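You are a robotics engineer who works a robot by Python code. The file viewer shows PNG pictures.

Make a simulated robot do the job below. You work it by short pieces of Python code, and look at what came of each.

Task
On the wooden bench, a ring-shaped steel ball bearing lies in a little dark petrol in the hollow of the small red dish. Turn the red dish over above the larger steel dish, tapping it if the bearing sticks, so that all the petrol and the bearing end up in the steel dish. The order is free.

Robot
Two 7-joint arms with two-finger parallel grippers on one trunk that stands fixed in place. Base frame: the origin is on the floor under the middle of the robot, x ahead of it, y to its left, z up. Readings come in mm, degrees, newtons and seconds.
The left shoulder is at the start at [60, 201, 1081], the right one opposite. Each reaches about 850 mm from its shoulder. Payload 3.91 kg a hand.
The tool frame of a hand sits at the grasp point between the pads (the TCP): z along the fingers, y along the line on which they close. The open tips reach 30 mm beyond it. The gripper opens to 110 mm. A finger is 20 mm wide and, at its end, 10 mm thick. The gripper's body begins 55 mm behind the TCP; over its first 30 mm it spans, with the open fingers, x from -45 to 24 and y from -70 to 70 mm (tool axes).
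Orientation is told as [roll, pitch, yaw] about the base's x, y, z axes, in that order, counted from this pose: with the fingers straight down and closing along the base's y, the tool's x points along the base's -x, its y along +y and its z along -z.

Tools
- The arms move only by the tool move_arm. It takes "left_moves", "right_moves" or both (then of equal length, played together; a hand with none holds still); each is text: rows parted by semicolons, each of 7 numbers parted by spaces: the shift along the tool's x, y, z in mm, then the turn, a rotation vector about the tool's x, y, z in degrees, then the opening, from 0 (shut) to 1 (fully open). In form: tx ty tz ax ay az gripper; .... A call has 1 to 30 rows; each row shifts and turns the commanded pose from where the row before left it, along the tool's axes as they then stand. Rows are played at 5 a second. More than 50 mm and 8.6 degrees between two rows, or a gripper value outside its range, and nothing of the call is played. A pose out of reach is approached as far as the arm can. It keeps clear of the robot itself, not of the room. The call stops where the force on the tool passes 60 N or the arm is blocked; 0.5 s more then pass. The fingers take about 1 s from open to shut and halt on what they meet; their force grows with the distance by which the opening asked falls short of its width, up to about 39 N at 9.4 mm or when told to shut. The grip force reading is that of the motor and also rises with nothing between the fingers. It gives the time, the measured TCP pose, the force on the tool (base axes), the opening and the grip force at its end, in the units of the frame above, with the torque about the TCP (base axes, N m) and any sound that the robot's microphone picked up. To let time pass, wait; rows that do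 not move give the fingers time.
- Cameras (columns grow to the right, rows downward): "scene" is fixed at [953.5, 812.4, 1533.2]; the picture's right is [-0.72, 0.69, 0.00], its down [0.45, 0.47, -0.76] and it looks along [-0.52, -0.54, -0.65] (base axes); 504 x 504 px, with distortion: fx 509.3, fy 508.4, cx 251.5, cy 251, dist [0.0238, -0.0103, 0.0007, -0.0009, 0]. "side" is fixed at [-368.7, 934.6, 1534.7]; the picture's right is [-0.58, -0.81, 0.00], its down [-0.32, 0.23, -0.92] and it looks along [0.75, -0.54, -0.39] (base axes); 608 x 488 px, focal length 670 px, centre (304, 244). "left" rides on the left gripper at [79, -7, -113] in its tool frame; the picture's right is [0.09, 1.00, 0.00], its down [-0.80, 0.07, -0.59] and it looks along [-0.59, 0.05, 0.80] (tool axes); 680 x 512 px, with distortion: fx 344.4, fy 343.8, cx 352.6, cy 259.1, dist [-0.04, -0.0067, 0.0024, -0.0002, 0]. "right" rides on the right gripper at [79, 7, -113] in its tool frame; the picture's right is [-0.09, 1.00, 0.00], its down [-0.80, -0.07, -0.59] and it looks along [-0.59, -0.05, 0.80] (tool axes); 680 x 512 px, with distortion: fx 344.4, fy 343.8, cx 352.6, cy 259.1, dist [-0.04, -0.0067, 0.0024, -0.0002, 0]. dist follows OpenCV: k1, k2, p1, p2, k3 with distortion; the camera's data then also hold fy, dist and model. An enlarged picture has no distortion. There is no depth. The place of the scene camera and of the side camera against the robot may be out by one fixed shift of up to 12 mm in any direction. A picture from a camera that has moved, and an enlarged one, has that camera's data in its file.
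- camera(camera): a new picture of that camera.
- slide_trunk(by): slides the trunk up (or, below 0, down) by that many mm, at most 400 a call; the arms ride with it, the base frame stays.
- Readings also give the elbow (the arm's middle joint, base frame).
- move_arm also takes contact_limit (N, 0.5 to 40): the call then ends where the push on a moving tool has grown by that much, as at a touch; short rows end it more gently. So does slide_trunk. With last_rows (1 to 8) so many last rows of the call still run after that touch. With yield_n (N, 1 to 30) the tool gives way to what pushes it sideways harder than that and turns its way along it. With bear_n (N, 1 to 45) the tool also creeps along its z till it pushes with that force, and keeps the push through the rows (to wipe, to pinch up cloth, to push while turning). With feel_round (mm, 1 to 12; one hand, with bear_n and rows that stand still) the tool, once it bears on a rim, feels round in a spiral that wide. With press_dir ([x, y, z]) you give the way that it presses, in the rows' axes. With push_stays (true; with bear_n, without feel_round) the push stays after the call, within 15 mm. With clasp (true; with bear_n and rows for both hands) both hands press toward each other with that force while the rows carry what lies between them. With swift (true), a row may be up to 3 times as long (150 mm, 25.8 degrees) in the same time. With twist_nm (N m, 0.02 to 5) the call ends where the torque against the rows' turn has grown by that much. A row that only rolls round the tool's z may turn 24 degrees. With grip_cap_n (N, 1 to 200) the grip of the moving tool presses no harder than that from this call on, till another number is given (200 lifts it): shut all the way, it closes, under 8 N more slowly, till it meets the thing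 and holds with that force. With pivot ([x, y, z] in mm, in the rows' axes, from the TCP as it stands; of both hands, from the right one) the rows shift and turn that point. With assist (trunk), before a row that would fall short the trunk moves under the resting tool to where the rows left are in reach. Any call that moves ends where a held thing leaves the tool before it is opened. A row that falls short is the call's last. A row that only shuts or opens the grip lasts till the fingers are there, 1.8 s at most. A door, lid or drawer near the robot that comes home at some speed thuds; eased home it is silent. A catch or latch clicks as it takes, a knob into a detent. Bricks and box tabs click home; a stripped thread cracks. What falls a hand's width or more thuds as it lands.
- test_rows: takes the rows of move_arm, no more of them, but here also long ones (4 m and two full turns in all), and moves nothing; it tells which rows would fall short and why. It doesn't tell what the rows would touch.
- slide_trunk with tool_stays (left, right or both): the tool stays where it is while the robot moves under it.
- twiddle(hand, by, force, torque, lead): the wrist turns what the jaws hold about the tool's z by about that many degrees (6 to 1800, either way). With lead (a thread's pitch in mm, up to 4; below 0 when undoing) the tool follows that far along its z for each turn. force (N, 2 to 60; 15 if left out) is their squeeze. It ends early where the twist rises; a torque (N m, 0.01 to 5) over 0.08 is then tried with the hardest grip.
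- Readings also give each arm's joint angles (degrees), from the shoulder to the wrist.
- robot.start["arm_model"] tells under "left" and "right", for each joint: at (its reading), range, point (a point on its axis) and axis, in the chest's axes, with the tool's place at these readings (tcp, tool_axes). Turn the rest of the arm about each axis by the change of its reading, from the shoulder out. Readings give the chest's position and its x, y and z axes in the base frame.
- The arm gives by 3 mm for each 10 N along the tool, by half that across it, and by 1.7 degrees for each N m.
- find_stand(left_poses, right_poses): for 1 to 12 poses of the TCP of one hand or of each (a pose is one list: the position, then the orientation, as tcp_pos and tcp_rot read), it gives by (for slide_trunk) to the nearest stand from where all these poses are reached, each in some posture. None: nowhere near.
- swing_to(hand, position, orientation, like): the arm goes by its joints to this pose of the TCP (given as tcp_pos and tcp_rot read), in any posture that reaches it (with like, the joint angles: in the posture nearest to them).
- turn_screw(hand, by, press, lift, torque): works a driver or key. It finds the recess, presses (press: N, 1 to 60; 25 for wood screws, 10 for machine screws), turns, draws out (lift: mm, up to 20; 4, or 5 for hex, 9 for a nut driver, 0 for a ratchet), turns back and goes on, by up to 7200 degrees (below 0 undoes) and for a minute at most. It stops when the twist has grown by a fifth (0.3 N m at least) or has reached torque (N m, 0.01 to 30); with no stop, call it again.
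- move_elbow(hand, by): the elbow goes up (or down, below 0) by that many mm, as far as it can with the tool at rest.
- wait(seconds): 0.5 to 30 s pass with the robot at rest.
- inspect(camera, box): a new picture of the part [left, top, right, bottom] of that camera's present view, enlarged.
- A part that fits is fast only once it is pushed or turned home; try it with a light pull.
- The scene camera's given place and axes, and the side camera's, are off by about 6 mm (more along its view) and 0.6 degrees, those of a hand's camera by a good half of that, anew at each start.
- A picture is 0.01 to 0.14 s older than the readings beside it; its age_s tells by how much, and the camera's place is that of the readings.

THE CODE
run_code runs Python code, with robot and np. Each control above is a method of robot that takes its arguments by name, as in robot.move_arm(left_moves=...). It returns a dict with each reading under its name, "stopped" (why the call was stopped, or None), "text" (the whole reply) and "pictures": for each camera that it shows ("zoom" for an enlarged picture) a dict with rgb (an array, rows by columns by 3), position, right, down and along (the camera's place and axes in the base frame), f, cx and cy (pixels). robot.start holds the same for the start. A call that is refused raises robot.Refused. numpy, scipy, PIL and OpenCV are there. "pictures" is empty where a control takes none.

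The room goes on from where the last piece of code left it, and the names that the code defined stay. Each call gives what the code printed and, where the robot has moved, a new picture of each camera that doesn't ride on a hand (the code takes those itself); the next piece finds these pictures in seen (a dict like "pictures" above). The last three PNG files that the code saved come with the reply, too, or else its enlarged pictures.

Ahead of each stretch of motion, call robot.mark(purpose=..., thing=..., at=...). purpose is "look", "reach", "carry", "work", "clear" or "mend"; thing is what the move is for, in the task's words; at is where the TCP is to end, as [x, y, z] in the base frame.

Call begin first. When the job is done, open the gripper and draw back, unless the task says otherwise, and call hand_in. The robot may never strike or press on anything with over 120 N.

Request:
begin()

```text
The code runs in /workdir/runs/start0.
time_s: 0.0
left_tcp_pos: [283.1, 343.4, 1248.0]
left_tcp_rot: [0.0, 0.1, 0.0]
left_wrist_force: [0.1, -0.1, 0.0]
left_wrist_torque: [0.02, 0.0, 0.0]
left_gripper_width: 109.8
left_grasp_force: 0.1
left_joint angles: [61.0, -20.7, 37.8, 90.9, -5.8, 97.3, -25.3]
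left_elbow: [3.0, 209.6, 1415.8]
right_tcp_pos: [376.9, 1.9, 1171.7]
right_tcp_rot: [-0.1, 0.1, 0.0]
right_wrist_force: [0.8, 0.3, -0.4]
right_wrist_torque: [0.02, -0.03, -0.01]
right_gripper_width: 110.1
right_grasp_force: 0.0
right_joint angles: [-35.7, 23.8, 9.8, 85.3, -17.9, 86.1, 48.8]
right_elbow: [170.8, -232.9, 1399.4]
trunk travel left (down, up): [-525.0, 65.0]
chest position: [2.0, -0.0, 1080.1]
chest axes: [[1.0, 0.0, -0.0011], [0.0, 1.0, -0.0005], [0.0011, 0.0005, 1.0]]
at 0 s; pictures: scene, side
```

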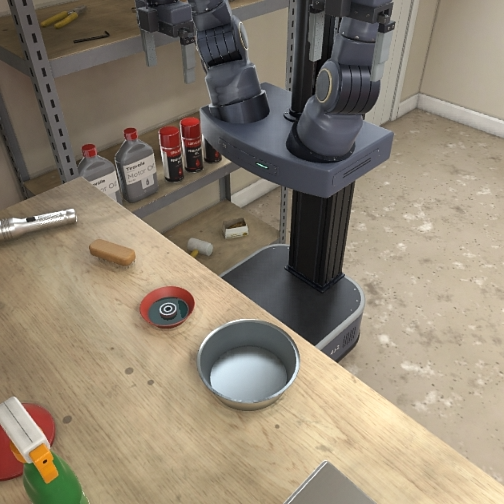

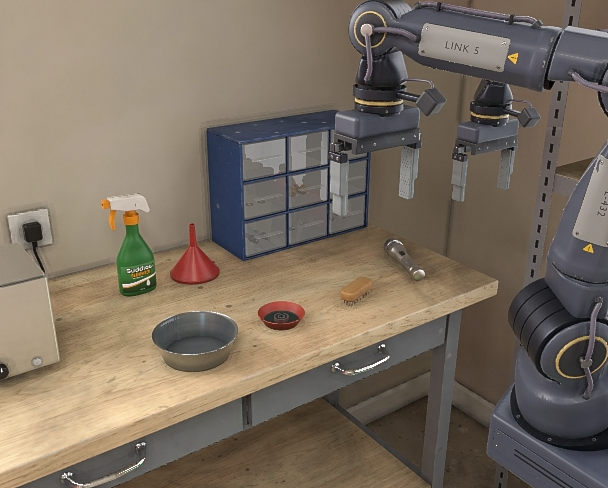

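```python
from PIL import Image
print(robot.start.keys())
print(robot.start['arm_model'])
for k,v in robot.start['pictures'].items():
    print(k,{a:b for a,b in v.items() if a!='rgb'})
z1=robot.inspect(camera='scene',box=[125,265,215,355])['pictures']['zoom']
z2=robot.inspect(camera='side',box=[240,275,325,360])['pictures']['zoom']
cl=robot.camera(camera='left')['pictures']['left']
cr=robot.camera(camera='right')['pictures']['right']
for z in (z1,z2,cl,cr): print({a:b for a,b in z.items() if a!='rgb'}, z['rgb'].shape)
Image.fromarray(z1['rgb']).save('z1.png');Image.fromarray(z2['rgb']).save('z2.png')
Image.fromarray(np.hstack([cl['rgb'],cr['rgb']])).save('h.png')
```

```text
dict_keys(['stopped', 'text', 'time_s', 'left_tcp_pos', 'left_tcp_rot', 'left_wrist_force', 'left_wrist_torque', 'left_gripper_width', 'left_grasp_force', 'left_joint angles', 'left_elbow', 'right_tcp_pos', 'right_tcp_rot', 'right_wrist_force', 'right_wrist_torque', 'right_gripper_width', 'right_grasp_force', 'right_joint angles', 'right_elbow', 'trunk travel left (down, up)', 'chest position', 'chest axes', 'pictures', 'arm_model'])
{'left': {'at': [61.0, -20.69, 37.81, 90.94, -5.78, 97.26, -25.27], 'range': [[-129.0, 129.0], [-84.0, 118.0], [-147.0, 147.0], [2.0, 152.0], [-164.0, 164.0], [-115.0, 115.0], [-172.0, 172.0]], 'point': [[59.0, 145.7, -150.8], [58.9, 200.9, 0.4], [41.4, 203.9, 100.2], [0.6, 211.0, 333.2], [90.2, 253.2, 345.9], [280.5, 343.0, 373.0], [280.5, 343.1, 303.0]], 'axis': [[-0.001, 0.3424, 0.9396], [-0.8745, 0.4554, -0.1669], [0.1723, -0.0299, -0.9846], [-0.4129, 0.9053, -0.0998], [-0.897, -0.4232, -0.1275], [-0.4267, 0.9044, 0.0002], [-0.001, -0.0006, 1.0]], 'slides': [False, False, False, False, False, False, False], 'tcp': [280.7, 343.1, 168.0], 'tool_axes': [[-1.0, 0.0002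, -0.001], [0.0002, 1.0, 0.0006], [0.001, 0.0006, -1.0]]}, 'right': {'at': [-35.71, 23.8, 9.77, 85.29, -17.94, 86.09, 48.76], 'range': [[-129.0, 129.0], [-84.0, 118.0], [-147.0, 147.0], [2.0, 152.0], [-164.0, 164.0], [-115.0, 115.0], [-172.0, 172.0]], 'point': [[59.0, -146.7, -151.0], [58.9, -202.0, 0.2], [92.0, -211.4, 95.6], [169.3, -233.4, 318.1], [235.0, -158.5, 311.4], [374.6, 0.6, 297.2], [374.6, 0.7, 227.2]], 'axis': [[0.001, 0.3434, -0.9392], [-0.584, 0.7626, 0.2782], [0.3267, -0.0929, 0.9406], [-0.7016, 0.6429, 0.3072], [0.658, 0.7501, -0.0671], [-0.7518, 0.6594, 0.0], [0.0007, 0.0008, -1.0]], 'slides': [False, False, False, False, False, False, False], 'tcp': [374.7, 0.8, 92.2], 'tool_axes': [[-1.0, 0.0004, -0.0007], [0.0004, 1.0, 0.0008], [0.0007, 0.0008, -1.0]]}}
scene {'position': array([ 953.5,  812.4, 1533.2]), 'right': array([-0.7203,  0.6937,  0.    ]), 'down': array([ 0.4541,  0.4716, -0.7559]), 'along': array([-0.5243, -0.5445, -0.6547]), 'f': 509.3, 'cx': 251.5, 'cy': 251.0, 'fy': 508.4, 'dist': array([ 0.0238, -0.0103,  0.0007, -0.0009,  0.    ]), 'model': 'radial', 'age_s': 0.098}
right {'position': array([ 298.1,    9. , 1284.5]), 'right': array([ 0.088 ,  0.9961, -0.0017]), 'down': array([ 0.8018, -0.0698,  0.5935]), 'along': array([ 0.5911, -0.0536, -0.8048]), 'f': 344.4, 'cx': 352.6, 'cy': 259.1, 'fy': 343.8, 'dist': array([-0.04  , -0.0067,  0.0024, -0.0002,  0.    ]), 'model': 'radial', 'age_s': 0.029}
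left {'position': array([ 204.9,  337.2, 1361.1]), 'right': array([-0.0874,  0.9961, -0.0014]), 'down': array([0.8019, 0.0711, 0.5932]), 'along': array([ 0.5911,  0.0507, -0.805 ]), 'f': 344.4, 'cx': 352.6, 'cy': 259.1, 'fy': 343.8, 'dist': array([-0.04  , -0.0067,  0.0024, -0.0002,  0.    ]), 'model': 'radial', 'age_s': 0.022}
side {'position': array([-368.7,  934.6, 1534.7]), 'right': array([-0.5825, -0.8128,  0.    ]), 'down': array([-0.3169,  0.2271, -0.9209]), 'along': array([ 0.7485, -0.5364, -0.3899]), 'f': 670.4, 'cx': 304.0, 'cy': 244.0, 'age_s': 0.099}
{'position': array([ 953.5,  812.4, 1533.2]), 'right': array([-0.7203,  0.6937,  0.    ]), 'down': array([ 0.4541,  0.4716, -0.7559]), 'along': array([-0.5243, -0.5445, -0.6547]), 'f': 2852.0, 'cx': 707.4, 'cy': -78.3, 'age_s': 0.098} (504, 504, 3)
{'position': array([-368.7,  934.6, 1534.7]), 'right': array([-0.5825, -0.8128,  0.    ]), 'down': array([-0.3169,  0.2271, -0.9209]), 'along': array([ 0.7485, -0.5364, -0.3899]), 'f': 3848.8, 'cx': 427.4, 'cy': -178.0, 'age_s': 0.099} (488, 608, 3)
{'position': array([ 204.9,  337.2, 1361.1]), 'right': array([-0.0874,  0.9961, -0.0014]), 'down': array([0.8019, 0.0711, 0.5932]), 'along': array([ 0.5911,  0.0507, -0.805 ]), 'f': 344.4, 'cx': 352.6, 'cy': 259.1, 'fy': 343.8, 'dist': array([-0.04  , -0.0067,  0.0024, -0.0002,  0.    ]), 'model': 'radial', 'age_s': 0.022} (512, 680, 3)
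{'position': array([ 298.1,    9. , 1284.5]), 'right': array([ 0.088 ,  0.9961, -0.0017]), 'down': array([ 0.8018, -0.0698,  0.5935]), 'along': array([ 0.5911, -0.0536, -0.8048]), 'f': 344.4, 'cx': 352.6, 'cy': 259.1, 'fy': 343.8, 'dist': array([-0.04  , -0.0067,  0.0024, -0.0002,  0.    ]), 'model': 'radial', 'age_s': 0.029} (512, 680, 3)
at 0 s; pictures: z1.png, z2.png, h.png
```

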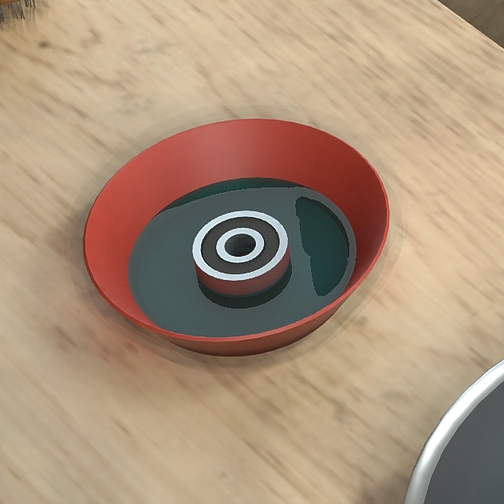

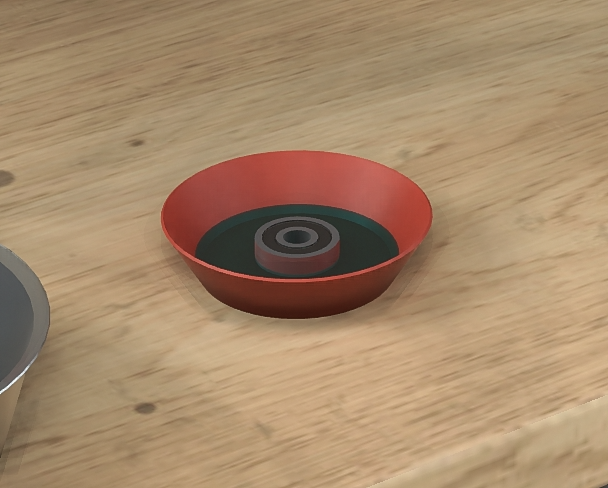

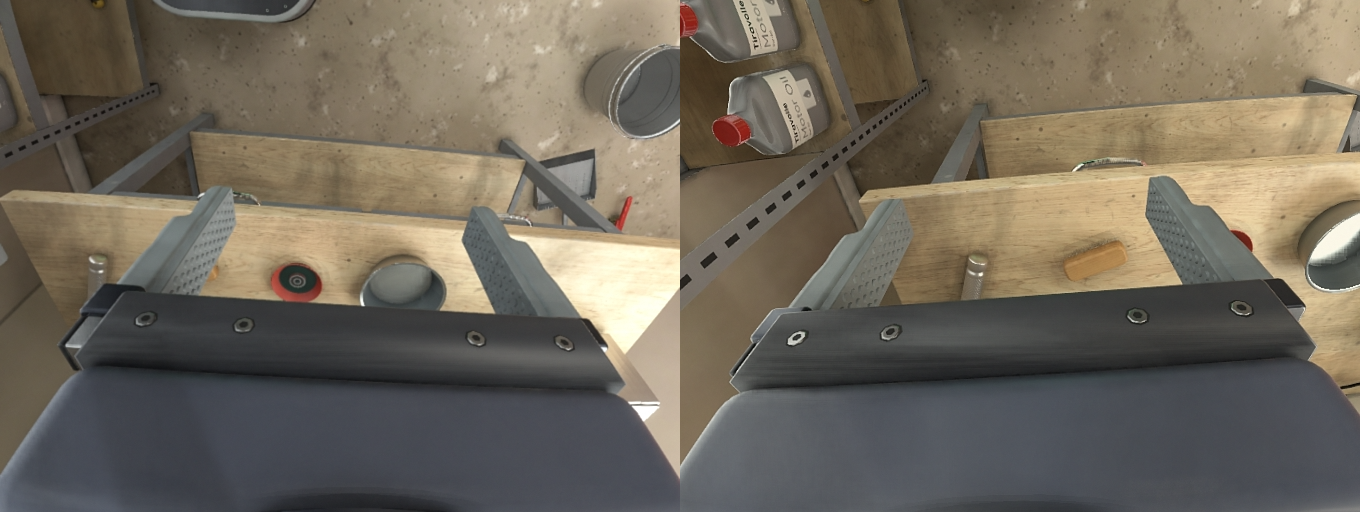

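```python
z3=robot.inspect(camera='scene',box=[185,300,315,430])['pictures']['zoom']
z4=robot.inspect(camera='side',box=[135,290,255,386])['pictures']['zoom']
z5=robot.inspect(camera='left',box=[255,230,455,340])['pictures']['zoom']
for z in (z3,z4,z5): print({a:b for a,b in z.items() if a!='rgb'}, z['rgb'].shape)
Image.fromarray(z3['rgb']).save('z3.png');Image.fromarray(z4['rgb']).save('z4.png');Image.fromarray(z5['rgb']).save('z5.png')
```

```text
{'position': array([ 953.5,  812.4, 1533.2]), 'right': array([-0.7203,  0.6937,  0.    ]), 'down': array([ 0.4541,  0.4716, -0.7559]), 'along': array([-0.5243, -0.5445, -0.6547]), 'f': 1975.5, 'cx': 257.6, 'cy': -189.7, 'age_s': 0.098} (504, 504, 3)
{'position': array([-368.7,  934.6, 1534.7]), 'right': array([-0.5825, -0.8128,  0.    ]), 'down': array([-0.3169,  0.2271, -0.9209]), 'along': array([ 0.7485, -0.5364, -0.3899]), 'f': 3396.6, 'cx': 856.3, 'cy': -232.3, 'age_s': 0.099} (488, 608, 3)
{'position': array([ 204.9,  337.2, 1361.1]), 'right': array([-0.0874,  0.9961, -0.0014]), 'down': array([0.8019, 0.0711, 0.5932]), 'along': array([ 0.5911,  0.0507, -0.805 ]), 'f': 1165.5, 'cx': 331.6, 'cy': 168.5, 'age_s': 0.022} (513, 680, 3)
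at 0 s; pictures: z3.png, z4.png, z5.png
```

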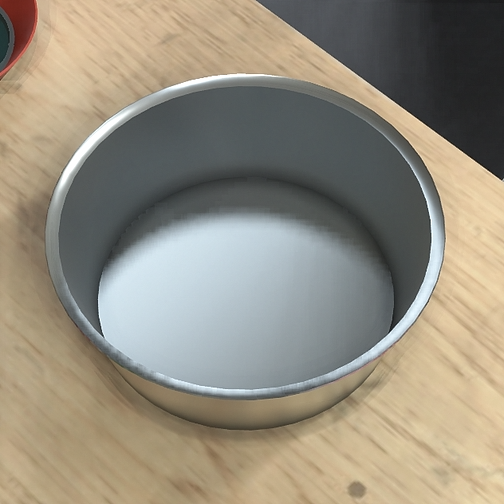

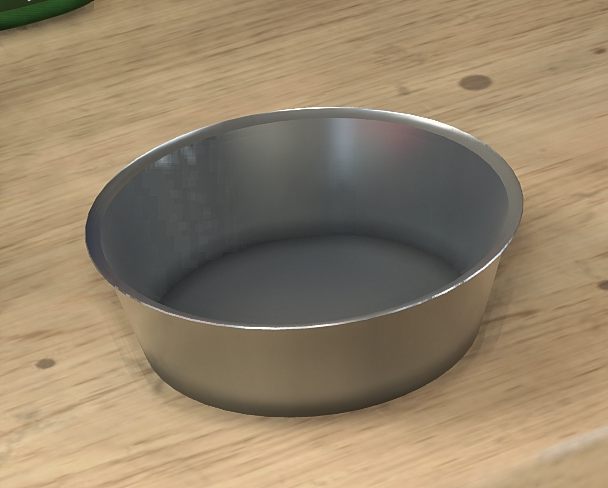

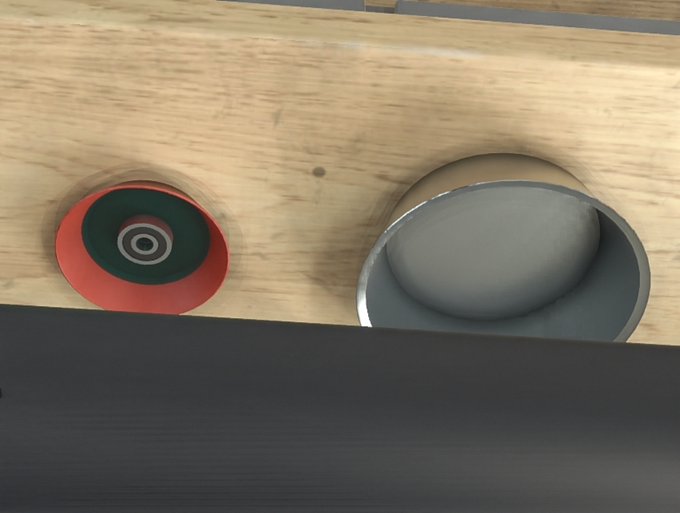

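```python
import cv2
from scipy.optimize import least_squares
from scipy.spatial.transform import Rotation as Rot
def ray(c,uv):
    u,v=uv
    if 'dist' in c:
        K=np.array([[c['f'],0,c['cx']],[0,c.get('fy',c['f']),c['cy']],[0,0,1]])
        x,y=cv2.undistortPoints(np.array([[[u,v]]],float),K,np.array(c['dist']))[0,0]
    else:
        x,y=(u-c['cx'])/c['f'],(v-c['cy'])/c['f']
    d=c['along']+x*c['right']+y*c['down']; return np.array(c['position'],float),d/np.linalg.norm(d)
def proj(c,P):
    P=np.atleast_2d(P)-c['position']
    X=np.stack([P@c['right'],P@c['down'],P@c['along']],1)
    if 'dist' in c:
        K=np.array([[c['f'],0,c['cx']],[0,c.get('fy',c['f']),c['cy']],[0,0,1]])
        return cv2.projectPoints(X,np.zeros(3),np.zeros(3),K,np.array(c['dist']))[0][:,0]
    return np.stack([c['f']*X[:,0]/X[:,2]+c['cx'],c['f']*X[:,1]/X[:,2]+c['cy']],1)
def tri(obs):
    A=np.zeros((3,3));b=np.zeros(3);R=[]
    for c,uv in obs:
        o,d=ray(c,uv);M=np.eye(3)-np.outer(d,d);A+=M;b+=M@o;R.append((o,M))
    p=np.linalg.solve(A,b);return p,[round(float(np.linalg.norm(M@(p-o))),1) for o,M in R]
def onz(c,uv,z):
    o,d=ray(c,uv);return o+d*(z-o[2])/d[2]
print('bearing top',tri([(z1,(240,245)),(z2,(297,237)),(z5,(145,243))]))
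print('knot',tri([(z2,(145,408)),(z5,(319,172))]))
def circ(obs,x0):
    def res(p):
        r=[]
        for c,pts in obs:
            for uv in pts:
                q=onz(c,uv,p[2]); r.append(np.hypot(q[0]-p[0],q[1]-p[1])-p[3])
        return r
    s=least_squares(res,x0);return s.x.round(1),np.abs(s.fun).max().round(1)
def circz(c,pts,z):
    Q=np.array([onz(c,uv,z) for uv in pts])
    A=np.c_[2*Q[:,:2],np.ones(len(Q))];s=np.linalg.lstsq(A,(Q[:,:2]**2).sum(1),rcond=None)[0]
    r=np.sqrt(s[2]+s[0]**2+s[1]**2)
    return np.round([s[0],s[1],z,r,np.abs(np.hypot(*(Q[:,:2]-s[:2]).T)-r).max()],1)
rr=[(z1,[(83,245),(250,119),(390,212),(215,342),(120,168),(350,146),(341,299),(120,313)]),(z2,[(161,216),(297,151),(433,214),(297,281),(200,168),(390,166),(390,261),(200,262)]),(z5,[(56,245),(229,260),(140,184),(90,305),(200,304)])]
sr=[(z3,[(46,235),(250,74),(445,235),(240,396),(100,124),(390,124),(390,346),(100,349)]),(z4,[(86,235),(320,107),(523,200),(280,329),(150,151),(450,127),(450,287),(150,305)]),(z5,[(357,295),(650,275),(510,181),(400,218),(600,200),(630,339)])]
R0=circ(rr,[560,230,850,40]);S0=circ(sr,[560,400,880,80]);print(R0,S0)
for c,p in rr: print(circz(c,p,R0[0][2]))
for c,p in sr: print(circz(c,p,S0[0][2]))
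```

```text
bearing top (array([633.52155867, 269.77829838, 865.00013714]), [2.5, 3.0, 3.1])
knot (array([585.37490323, 364.20442225, 851.11300738]), [2.8, 2.8])
(array([633.7, 269.6, 875.1,  47.8]), np.float64(5.3)) (array([623.5, 465.4, 901.7,  78.8]), np.float64(4.3))
[6.339e+02 2.675e+02 8.751e+02 4.760e+01 5.000e-01]
[635.7 272.  875.1  48.1   1.2]
[629.6 269.  875.1  48.    1.7]
[6.234e+02 4.624e+02 9.017e+02 7.810e+01 7.000e-01]
[6.260e+02 4.693e+02 9.017e+02 7.870e+01 8.000e-01]
[6.192e+02 4.646e+02 9.017e+02 7.810e+01 7.000e-01]
at 0 s; pictures: none, as the robot has not moved
```

```python
sc=robot.start['pictures']['scene'];sd=robot.start['pictures']['side']
print('knot2',tri([(z3,(357,489)),(z4,(476,82))]))
for zt in (848,851,854):
    print(zt,'red foot',circz(z2,[(210,296),(240,311),(297,319),(350,311),(382,294)],zt), 'steel foot',circz(z4,[(160,378),(200,403),(290,417),(380,403),(450,371)],zt),circz(z3,[(140,392),(190,420),(245,430),(310,417),(355,388)],zt))
zt=851
for c,uv in [(sc,(82,176)),(sc,(300,333)),(sc,(503,480)),(sd,(497,281)),(sd,(200,406)),(cl,(20,191)),(cl,(340,214)),(cl,(660,236)),(cr,(190,190)),(cr,(600,156))]:
    print('edge',onz(c,uv,zt).round())
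print('brush',tri([(sc,(112,249)),(sd,(356,286)),(cr,(415,260))]))
print('brush ends',onz(cr,(386,270),880),onz(cr,(446,252),880))
print('box corner',onz(sd,(60,362),zt),tri([(sc,(327,461)),(sd,(46,277))]))
print('bottle',onz(sd,(138,288),zt),'funnel',onz(sd,(195,274),zt))
z6=robot.inspect(camera='side',box=[310,0,470,225])['pictures']['zoom']
z7=robot.inspect(camera='side',box=[430,60,560,210])['pictures']['zoom']
Image.fromarray(z6['rgb']).save('z6.png');Image.fromarray(z7['rgb']).save('z7.png')
print({a:b for a,b in z6.items() if a!='rgb'})
```

```text
knot2 (array([636.96303484, 478.85587714, 899.03431859]), [88.9, 88.9])
848 red foot [6.428e+02 2.674e+02 8.480e+02 3.610e+01 2.000e-01] steel foot [6.366e+02 4.637e+02 8.480e+02 6.440e+01 5.000e-01] [6.218e+02 4.610e+02 8.480e+02 6.010e+01 2.000e-01]
851 red foot [6.384e+02 2.703e+02 8.510e+02 3.590e+01 2.000e-01] steel foot [6.322e+02 4.658e+02 8.510e+02 6.410e+01 4.000e-01] [6.232e+02 4.625e+02 8.510e+02 5.990e+01 2.000e-01]
854 red foot [6.340e+02 2.732e+02 8.540e+02 3.580e+01 2.000e-01] steel foot [6.278e+02 4.679e+02 8.540e+02 6.380e+01 4.000e-01] [6.247e+02 4.641e+02 8.540e+02 5.960e+01 2.000e-01]
edge [ 511. -247.  851.]
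edge [497. 459. 851.]
edge [490. 817. 851.]
edge [ 505. -241.  851.]
edge [482. 538. 851.]
edge [ 485. -200.  851.]
edge [487. 340. 851.]
edge [476. 921. 851.]
edge [ 479. -232.  851.]
edge [476. 318. 851.]
brush (array([621.19926359,  76.37558692, 876.91129514]), [3.8, 9.7, 11.4])
brush ends [619.70333923  30.00384949 880.        ] [594.07381113 117.2832577  880.        ]
box corner [751.90239274 686.13692608 851.        ] (array([ 726.24094284,  688.38855711, 1037.58007636]), [3.3, 3.3])
bottle [955.05830437 448.4250448  851.        ] funnel [946.06032545 309.61830718 851.        ]
{'position': array([-368.7,  934.6, 1534.7]), 'right': array([-0.5825, -0.8128,  0.    ]), 'down': array([-0.3169,  0.2271, -0.9209]), 'along': array([ 0.7485, -0.5364, -0.3899]), 'f': 1454.0, 'cx': 117.5, 'cy': 529.2, 'age_s': 0.099}
at 0 s; pictures: z6.png, z7.png
```

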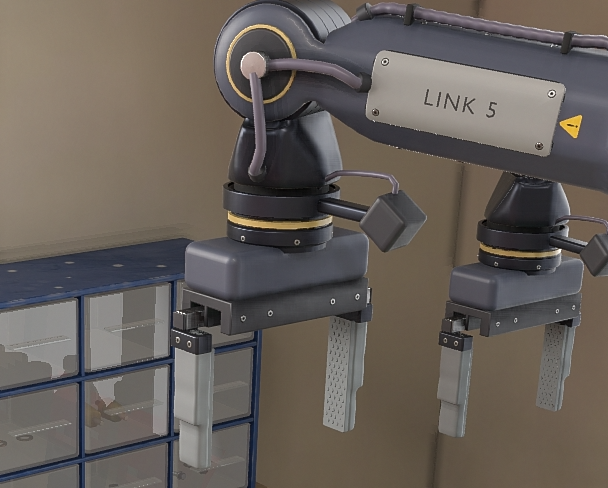

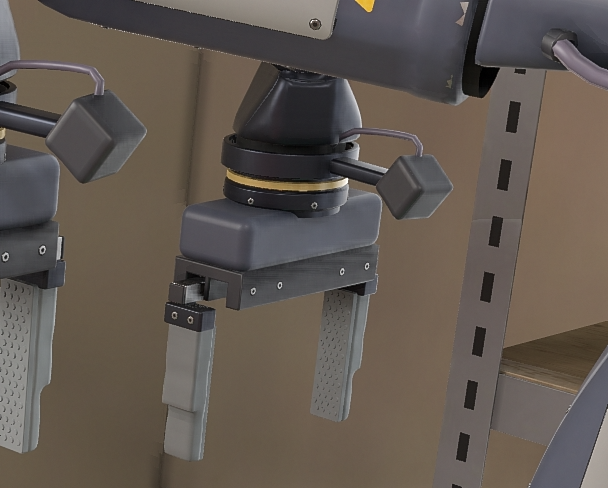

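```python
AM=robot.start['arm_model']['left']
CH=np.array(robot.start['chest position']);CA=np.array(robot.start['chest axes'])
RD=np.diag([-1.,1,-1])
def rpy2R(r): return Rot.from_euler('xyz',r,degrees=True).as_matrix()@RD
def R2rpy(R): return Rot.from_matrix(R@RD).as_euler('xyz',degrees=True)
def fk(q,dz=0):
    R=np.eye(3);t=np.zeros(3);pts=[]
    for i in range(7):
        a=np.array(AM['axis'][i]);a=a/np.linalg.norm(a);p=np.array(AM['point'][i])
        pts.append(R@p+t)
        Ri=Rot.from_rotvec(a*np.radians(q[i]-AM['at'][i])).as_matrix()
        t=R@(p-Ri@p)+t;R=R@Ri
    T=CA.T
    return T@(R@np.array(AM['tcp'])+t)+CH+[0,0,dz],T@R@np.array(AM['tool_axes']).T,np.array(pts)@T.T+CH+[0,0,dz]
LIM=np.array(AM['range'])
def ik(p,R,q0,dz=0,w=0.05):
    def res(q):
        a,b,_=fk(q,dz)
        return np.r_[a-p,Rot.from_matrix(b@R.T).as_rotvec()*300,w*(q-q0)]
    s=least_squares(res,np.clip(q0,LIM[:,0]+2.1,LIM[:,1]-2.1),bounds=(LIM[:,0]+2,LIM[:,1]-2))
    return s.x,np.linalg.norm(s.fun[:6])
q0=np.array(AM['at']);print(fk(q0)[0])
im=z6['rgb'].copy()
P0=np.array(robot.start['left_tcp_pos']);R0_=rpy2R(robot.start['left_tcp_rot'])
def box(im,c,P,R,x,y,z,col):
    C=np.array([[a,b,d] for a in x for b in y for d in z]);uv=proj(c,C@R.T+P)
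    for i in range(8):
        for j in range(i):
            if bin(i^j).count('1')==1: cv2.line(im,tuple(uv[i].round().astype(int)),tuple(uv[j].round().astype(int)),col,1)
box(im,z6,P0,R0_,(-45,24),(-70,70),(-85,-55),(255,0,0))
box(im,z6,P0,R0_,(-10,10),(55,65),(-55,30),(0,255,0))
box(im,z6,P0,R0_,(-10,10),(-65,-55),(-55,30),(0,255,0))
box(im,z6,P0,R0_,(65,110),(-22,8),(-145,-103),(0,255,255))
Image.fromarray(im).resize((1216,976)).save('o.png')
def grasp_R(az,al):
    az,al=np.radians([az,al])
    z=np.array([np.cos(al)*np.cos(az),np.cos(al)*np.sin(az),-np.sin(al)])
    x=np.array([np.sin(al)*np.cos(az),np.sin(al)*np.sin(az),np.cos(al)])
    return np.c_[x,np.cross(z,x),z]
C0=np.array([633,269.5,875.])
for az in (20,30,40,50,60):
    R=grasp_R(az,22);p=C0-15*R[:,2]
    q,e=ik(p,R,np.array([20,30,30,90,-60,70,-110.]));print(az,q.round(),round(e,1),fk(q)[2][[3,5]].round())
```

```text
[ 282.8848   343.184   1247.61968]
20 [  28.   63.   28.  104. -162.   67.  -49.] 0.2 [[ 325.  387. 1178.]
 [ 441.  200.  958.]]
30 [  21.   64.   26.  101. -151.   74.  -47.] 0.1 [[ 345.  355. 1180.]
 [ 456.  167.  957.]]
40 [  13.   66.   21.   95. -138.   78.  -43.] 0.1 [[ 361.  314. 1188.]
 [ 477.  138.  957.]]
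50 [   6.   68.   16.   88. -126.   81.  -41.] 0.1 [[ 372.  275. 1191.]
 [ 502.  113.  957.]]
60 [  -0.   70.   11.   80. -113.   83.  -41.] 0.1 [[ 379.  239. 1187.]
 [ 531.   93.  957.]]
at 0 s; pictures: o.png
```

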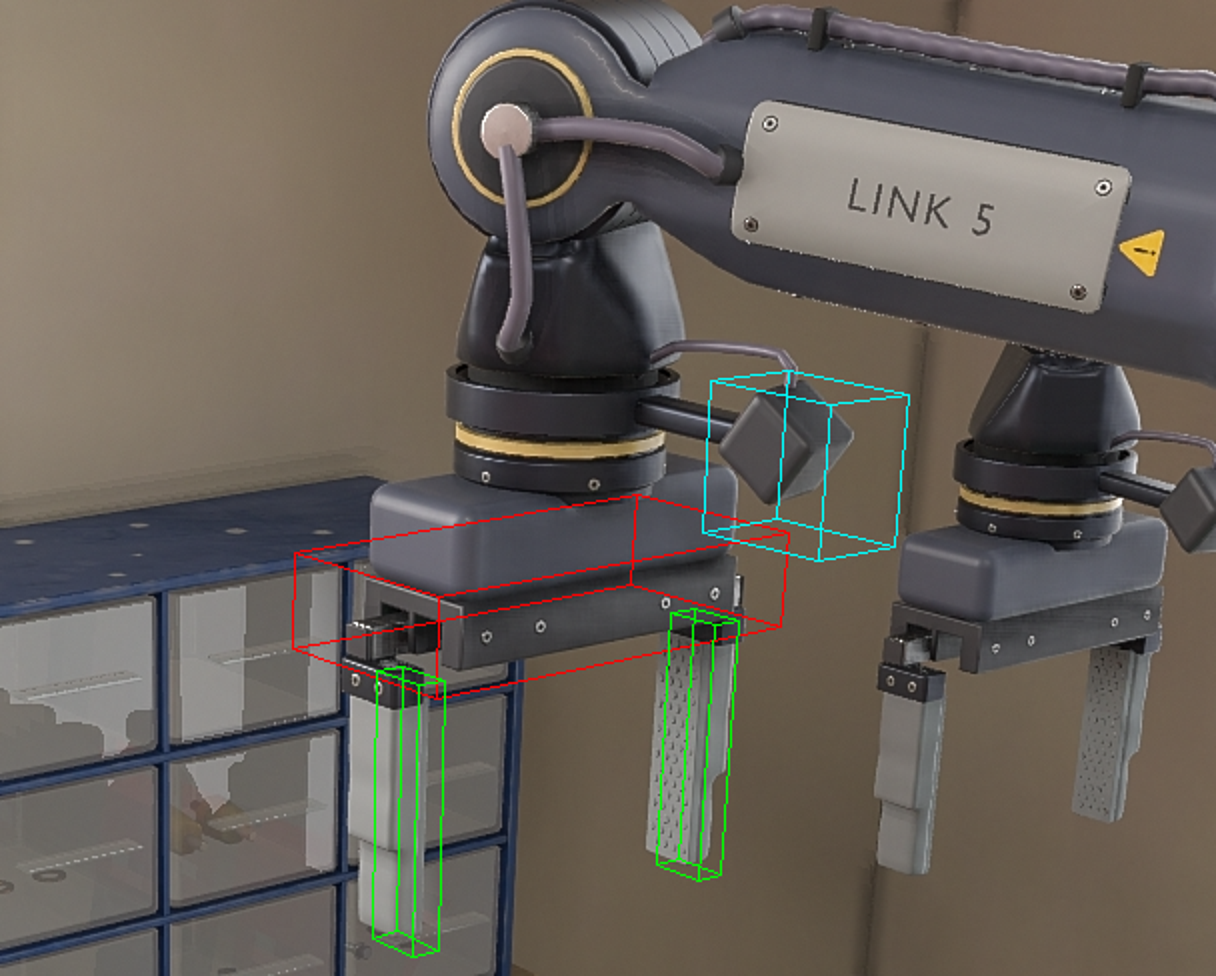

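```python
z8=robot.inspect(camera='scene',box=[115,0,225,110])['pictures']['zoom']
z9=robot.inspect(camera='scene',box=[290,0,410,120])['pictures']['zoom']
z10=robot.inspect(camera='scene',box=[70,210,190,330])['pictures']['zoom']
Image.fromarray(np.hstack([z8['rgb'],z9['rgb'],z10['rgb']])).save('o.png')
```

```text
at 0 s; pictures: o.png
```

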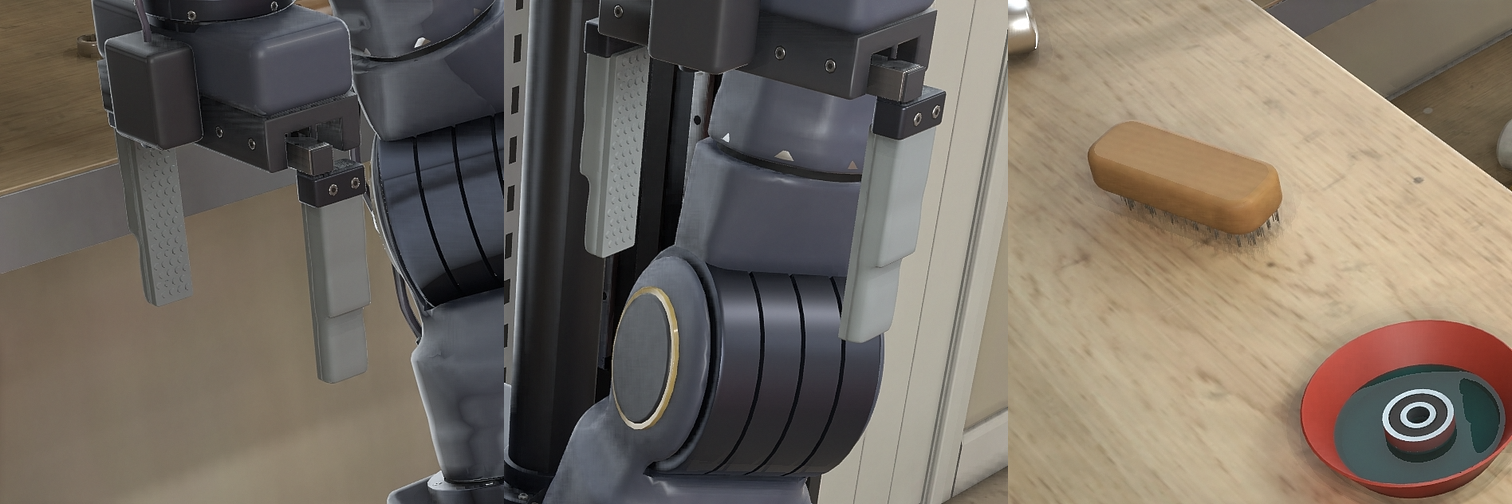

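```python
from scipy.spatial.transform import Slerp
def rows_from(p,R,poses,g):
    out=[]
    gs=g if hasattr(g,'__len__') else [g]*len(poses)
    for (p2,R2),gg in zip(poses,gs):
        t=R.T@(p2-p);rv=Rot.from_matrix(R.T@R2).as_rotvec(degrees=True)
        out.append(np.r_[t,rv,gg]);p,R=p2,R2
    return np.array(out)
def txt(rows): return '; '.join(' '.join('%.3f'%v for v in r) for r in rows)
def mx(rows): return len(rows),np.linalg.norm(rows[:,:3],axis=1).max().round(1),np.linalg.norm(rows[:,3:6],axis=1).max().round(1)
def ease(s): return s*s*(3-2*s)
def trap(s,a=0.25):
    v=1/(1-a)
    return v*s*s/(2*a) if s<a else (1-v*(1-s)**2/(2*a) if s>1-a else v*(s-a/2))
def Rz(a): return Rot.from_euler('z',a,degrees=True).as_matrix()
AL=25;AZ=45;D=15
RG=grasp_R(AZ,AL);PG=C0-D*RG[:,2]
PRE=PG-85*RG[:,2]+[0,0,8]
def reach_path(N=24):
    sl=Slerp([0,1],Rot.from_matrix([R0_,RG]));out=[]
    B=[P0,P0+[110,-10,-30],PRE-60*RG[:,2]+[0,0,60],PRE]
    for i in range(1,N+1):
        s=trap(i/N);p=(1-s)**3*B[0]+3*s*(1-s)**2*B[1]+3*s*s*(1-s)*B[2]+s**3*B[3]
        out.append((p,sl(s).as_matrix()))
    return out
reach=reach_path();print(mx(rows_from(P0,R0_,reach,1)))
SC=np.array([623,465,902.])
def pour_pose(th,delta=20,az0=60,az1=95):
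    az=np.interp(th,[0,160],[az0,az1])
    pd=np.radians(az+delta);u=np.array([np.cos(pd),np.sin(pd),0]);ax=np.cross([0,0,1],u)
    Rt=Rot.from_rotvec(ax*np.radians(th)).as_matrix()
    R=Rt@grasp_R(az,AL)
    off=np.interp(th,[0,30,60,90,120,160],[-38,-38,-32,-14,2,12])
    h=np.interp(th,[0,30,60,100,130,160],[42,46,50,50,56,92])
    c=SC+off*u+[0,0,h]
    return c-D*R[:,2],R,c,u,Rt
q=q0.copy()
for p,R in reach[2::3]+[(PG,RG),(PG+[0,0,70],RG)]:
    q,e=ik(p,R,q);print(p.round(),q.round(),round(e,1),fk(q)[2][[3,5]].round().tolist())
for th in range(0,161,20):
    p,R,c,u,Rt=pour_pose(th);q,e=ik(p,R,q);print(th,p.round(),q.round(),round(e,1),fk(q)[2][[3,5]].round().tolist(),'cam',(p+R@[85,-7,-123]).round())
allp=reach[3::4]+[(PG,RG),(PG+[0,0,70],RG)]+[pour_pose(t)[:2] for t in range(0,161,20)]
print(robot.test_rows(left_moves=txt(rows_from(P0,R0_,allp,1)))['text'])
```

```text
(24, np.float64(31.0), np.float64(7.9))
[ 297.  341. 1243.] [ 61. -18.  43.  91. -10.  96. -25.] 0.0 [[10.0, 225.0, 1414.0], [301.0, 330.0, 1448.0]]
[ 340.  327. 1220.] [ 56.  -7.  58.  92. -27.  95. -20.] 0.0 [[39.0, 285.0, 1407.0], [351.0, 281.0, 1419.0]]
[ 398.  295. 1170.] [ 33.  14.  58.  96. -53. 100. -12.] 0.0 [[130.0, 356.0, 1372.0], [402.0, 204.0, 1354.0]]
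[ 453.  256. 1107.] [ 19.  31.  52.  99. -72. 103. -14.] 0.0 [[227.0, 352.0, 1333.0], [435.0, 130.0, 1268.0]]
[ 502.  222. 1040.] [ 10.  45.  44. 100. -90. 101. -22.] 0.0 [[297.0, 320.0, 1291.0], [451.0, 75.0, 1173.0]]
[542. 202. 977.] [   5.   55.   35.  100. -106.   96.  -32.] 0.0 [[338.0, 290.0, 1252.0], [450.0, 53.0, 1084.0]]
[564. 202. 937.] [   5.   60.   28.  102. -119.   90.  -39.] 0.0 [[352.0, 282.0, 1232.0], [442.0, 64.0, 1028.0]]
[569. 205. 925.] [   5.   60.   25.  103. -123.   88.  -42.] 0.0 [[354.0, 283.0, 1228.0], [438.0, 74.0, 1012.0]]
[623. 260. 881.] [  11.   66.   21.   92. -130.   78.  -45.] 0.0 [[363.0, 303.0, 1192.0], [492.0, 128.0, 968.0]]
[623. 260. 951.] [  10.   56.   24.   95. -125.   78.  -51.] 0.0 [[338.0, 310.0, 1240.0], [492.0, 128.0, 1038.0]]
0 [610. 416. 950.] [  22.   52.   20.   90. -122.   72.  -52.] 0.0 [[309.0, 365.0, 1242.0], [517.0, 255.0, 1037.0]] cam [ 566.  354. 1079.]
20 [614. 418. 957.] [  28.   48.   30.   84. -103.   64.  -64.] 0.0 [[284.0, 390.0, 1250.0], [537.0, 290.0, 1098.0]] cam [ 579.  401. 1102.]
40 [617. 423. 962.] [ 37.  49.  41.  75. -83.  61. -77.] 0.0 [[265.0, 420.0, 1238.0], [552.0, 347.0, 1141.0]] cam [ 586.  454. 1105.]
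60 [620. 432. 966.] [ 45.  52.  53.  65. -67.  64. -88.] 0.0 [[251.0, 449.0, 1210.0], [557.0, 416.0, 1161.0]] cam [ 584.  507. 1090.]
80 [620. 449. 966.] [ 52.  58.  62.  55. -53.  68. -96.] 0.0 [[240.0, 474.0, 1170.0], [550.0, 495.0, 1153.0]] cam [ 573.  558. 1056.]
100 [618. 464. 963.] [  57.   65.   71.   47.  -42.   72. -101.] 0.0 [[229.0, 491.0, 1124.0], [533.0, 564.0, 1120.0]] cam [ 558.  593. 1009.]
120 [615. 477. 964.] [  61.   73.   79.   41.  -32.   76. -103.] 0.0 [[218.0, 500.0, 1078.0], [508.0, 615.0, 1072.0]] cam [543. 608. 959.]
140 [611. 483. 973.] [  65.   80.   87.   39.  -22.   76. -103.] 0.0 [[204.0, 504.0, 1034.0], [485.0, 638.0, 1019.0]] cam [533. 598. 919.]
160 [608. 487. 992.] [  68.   87.   95.   43.  -13.   73. -102.] 0.0 [[188.0, 500.0, 988.0], [468.0, 636.0, 971.0]] cam [532. 571. 895.]
every row is in reach
at 0 s; pictures: scene, side
```

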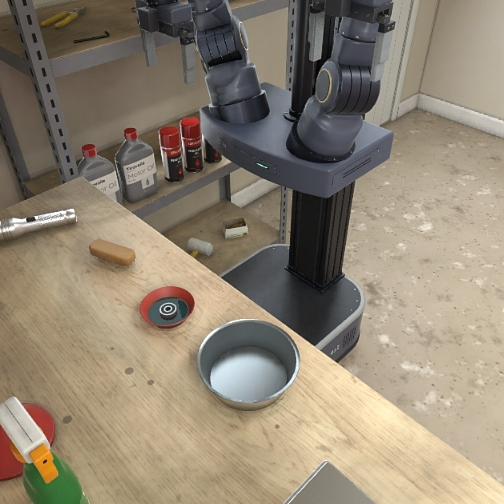

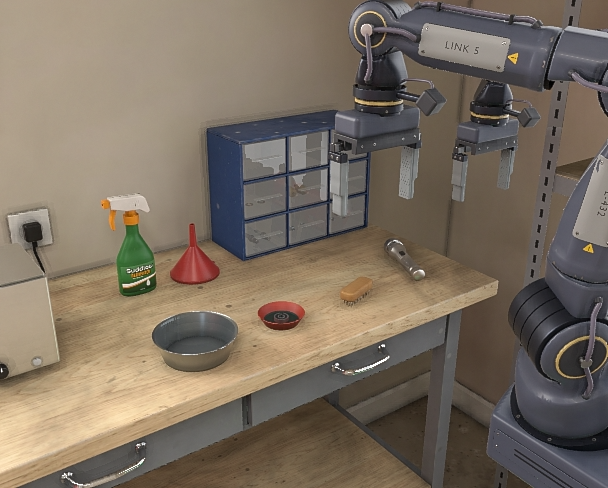

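```python
PRE=PG-72*RG[:,2]+[0,0,10]
def reach_path(N=24):
    sl=Slerp([0,1],Rot.from_matrix([R0_,RG]));out=[]
    B=[P0,P0+[140,20,-40],PRE+[-10,70,130],PRE]
    for i in range(1,N+1):
        s=trap(i/N);p=(1-s)**3*B[0]+3*s*(1-s)**2*B[1]+3*s*s*(1-s)*B[2]+s**3*B[3]
        out.append((p,sl(s).as_matrix()))
    return out
RH=np.array([[377+a,2+b,1172+c] for a in(-10,10) for b in (70,) for c in range(-30,60,10)]+[[377+a,2+70,1172+c] for a in(-24,24) for c in range(55,120,10)])
def segd(a,b,Q):
    t=np.clip((Q-a)@(b-a)/((b-a)@(b-a)),0,1);return np.linalg.norm(Q-a-t[:,None]*(b-a),axis=1).min()
reach=reach_path();rw=rows_from(P0,R0_,reach,1);print(mx(rw))
q=q0.copy()
for p,R in reach[1::2]:
    q,e=ik(p,R,q);J=fk(q)[2];print(p.round(),q.round(),J[5].round(),round(segd(J[3],J[5],RH)),round(segd(J[5],p,RH)))
print(robot.test_rows(left_moves=txt(rw))['text'])
```

```text
(24, np.float64(28.5), np.float64(7.9))
[ 291.  344. 1246.] [ 61. -19.  40.  90.  -8.  97. -25.] [ 293.  339. 1451.] 312 278
[ 314.  346. 1237.] [ 61. -14.  48.  89. -15.  96. -24.] [ 321.  326. 1441.] 295 270
[ 353.  346. 1219.] [ 55.  -3.  57.  89. -31.  96. -20.] [ 364.  299. 1418.] 262 251
[ 398.  339. 1191.] [ 42.  11.  58.  90. -49.  99. -18.] [ 406.  262. 1381.] 212 212
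[ 440.  328. 1157.] [ 32.  21.  56.  91. -63. 100. -20.] [ 439.  224. 1333.] 163 163
[ 479.  312. 1119.] [ 25.  30.  52.  93. -76. 100. -24.] [ 461.  186. 1279.] 129 129
[ 513.  293. 1077.] [ 20.  38.  47.  95. -88.  98. -29.] [ 474.  151. 1219.] 108 108
[ 541.  272. 1033.] [ 16.  46.  42.  97. -99.  95. -34.] [ 476.  122. 1157.] 101 103
[562. 249. 988.] [  12.   52.   37.   99. -110.   92.  -38.] [ 470.  100. 1096.] 90 99
[573. 229. 951.] [  10.   58.   32.  101. -119.   90.  -41.] [ 459.   88. 1046.] 96 121
[577. 218. 929.] [   9.   61.   29.  102. -124.   89.  -43.] [ 449.   83. 1018.] 105 140
[577. 214. 922.] [   8.   62.   28.  102. -126.   88.  -44.] [ 446.   82. 1008.] 108 146
every row is in reach
at 0 s; pictures: scene, side
```

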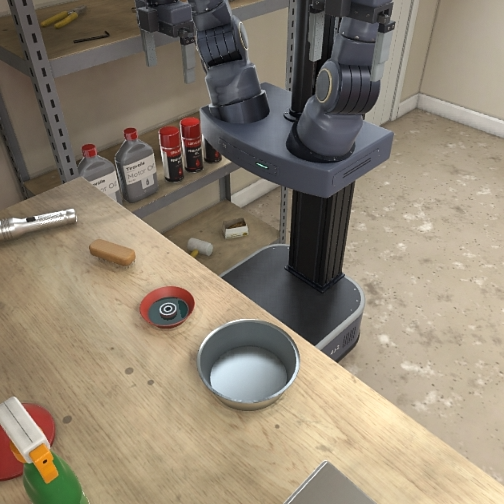

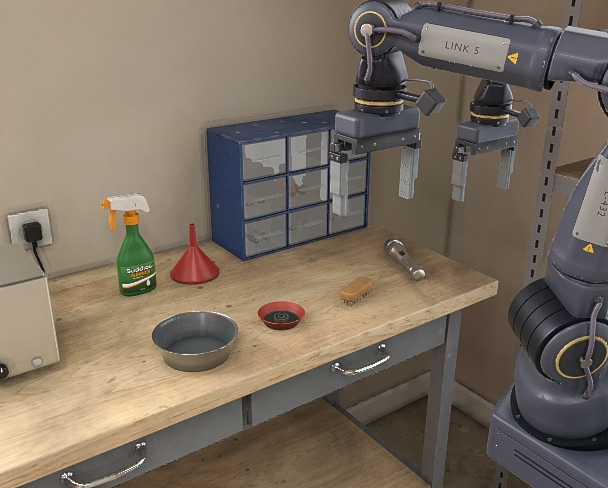

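```python
robot.mark(purpose='reach',thing='small red dish',at=PG.round().tolist())
r=robot.move_arm(left_moves=txt(rw));print(r['text'])
CP,CR=reach[-1]
h1=robot.camera(camera='left')['pictures']['left'];Image.fromarray(h1['rgb']).save('h1.png')
print({a:b for a,b in h1.items() if a!='rgb'}, proj(h1,C0), CP, R2rpy(CR))
```

```text
time_s: 5.8
left_tcp_pos: [576.9, 214.4, 921.6]
left_tcp_rot: [0.2, 65.1, -134.7]
left_wrist_force: [-0.1, -0.8, -0.4]
left_wrist_torque: [-0.02, 0.03, 0.0]
left_gripper_width: 109.8
left_grasp_force: 0.1
left_joint angles: [9.9, 62.3, 30.0, 102.4, -127.4, 90.3, -44.4]
left_elbow: [356.0, 305.7, 1208.0]
right_tcp_pos: [375.4, 1.7, 1171.9]
right_tcp_rot: [-0.1, 0.1, 0.0]
right_wrist_force: [-0.3, -0.2, 0.0]
right_wrist_torque: [0.01, 0.0, 0.04]
right_gripper_width: 110.1
right_grasp_force: 0.1
right_joint angles: [-35.8, 23.6, 9.8, 85.5, -17.9, 86.2, 48.9]
right_elbow: [172.4, -236.4, 1397.7]
left joints allow a turn about the tool's z of: [140.0, -250.0]
trunk travel left (down, up): [-525.0, 65.0]
chest position: [2.2, 0.5, 1080.8]
chest axes: [[1.0, 0.0, -0.002], [0.0, 1.0, -0.0003], [0.002, 0.0003, 1.0]]
{'position': array([ 521.8,  170.2, 1041.8]), 'right': array([ 0.7311, -0.6773,  0.082 ]), 'down': array([-0.5678, -0.6708, -0.4771]), 'along': array([ 0.3781,  0.3023, -0.875 ]), 'f': 344.4, 'cx': 352.6, 'cy': 259.1, 'fy': 343.8, 'dist': array([-0.04  , -0.0067,  0.0024, -0.0002,  0.    ]), 'model': 'radial', 'age_s': 0.023} [[353.17081331 180.28442476]] [577.24549476 213.74549476 921.76778877] [-1.27222187e-14  6.50000000e+01 -1.35000000e+02]
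at 6 s; pictures: scene, side, h1.png
```

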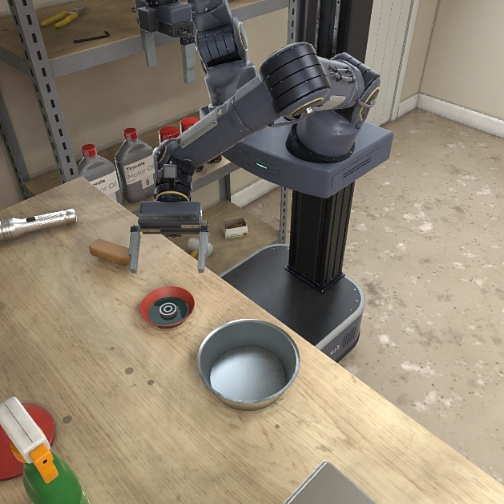

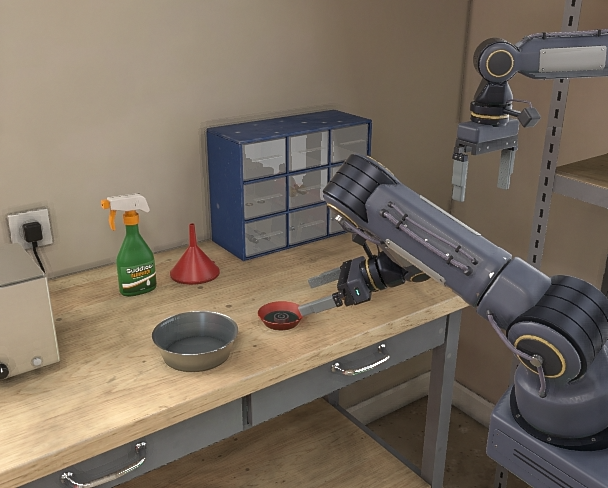

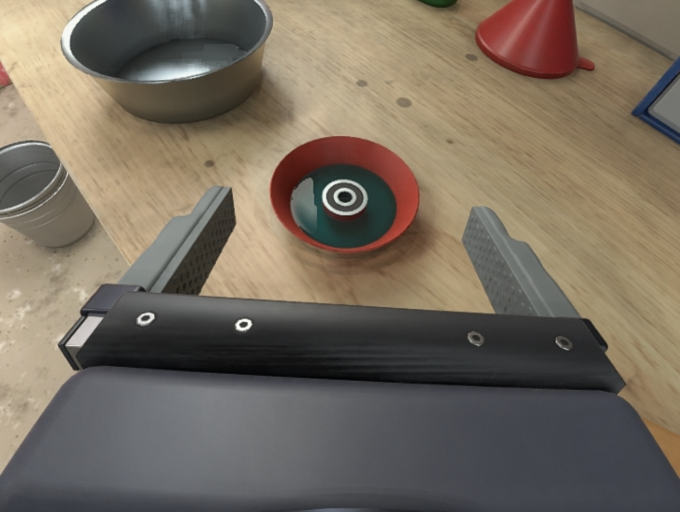

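```python
a1=robot.inspect(camera='left',box=[185,100,525,300])['pictures']['zoom']
a2=robot.inspect(camera='scene',box=[110,215,230,335])['pictures']['zoom']
a3=robot.inspect(camera='side',box=[250,255,370,351])['pictures']['zoom']
P1=np.array(r['left_tcp_pos']);R1=rpy2R(r['left_tcp_rot'])
for n,a in (('a1',a1),('a2',a2),('a3',a3)):
    im=cv2.resize(a['rgb'],None,fx=2,fy=2,interpolation=cv2.INTER_CUBIC)
    c2=dict(a);c2['f']=a['f']*2;c2['cx']=a['cx']*2+.5;c2['cy']=a['cy']*2+.5
    box(im,c2,P1,R1,(-10,10),(55,65),(-10,30),(0,255,0));box(im,c2,P1,R1,(-10,10),(-65,-55),(-10,30),(0,255,0))
    t=np.linspace(0,2*np.pi,60)
    for uv in proj(c2,C0+48*np.c_[np.cos(t),np.sin(t),0*t]): cv2.circle(im,tuple(uv.round().astype(int)),1,(0,0,255),-1)
    Image.fromarray(im).save(n+'.png');globals()[n+'x']=c2
```

```text
at 6 s; pictures: a1.png, a2.png, a3.png
```

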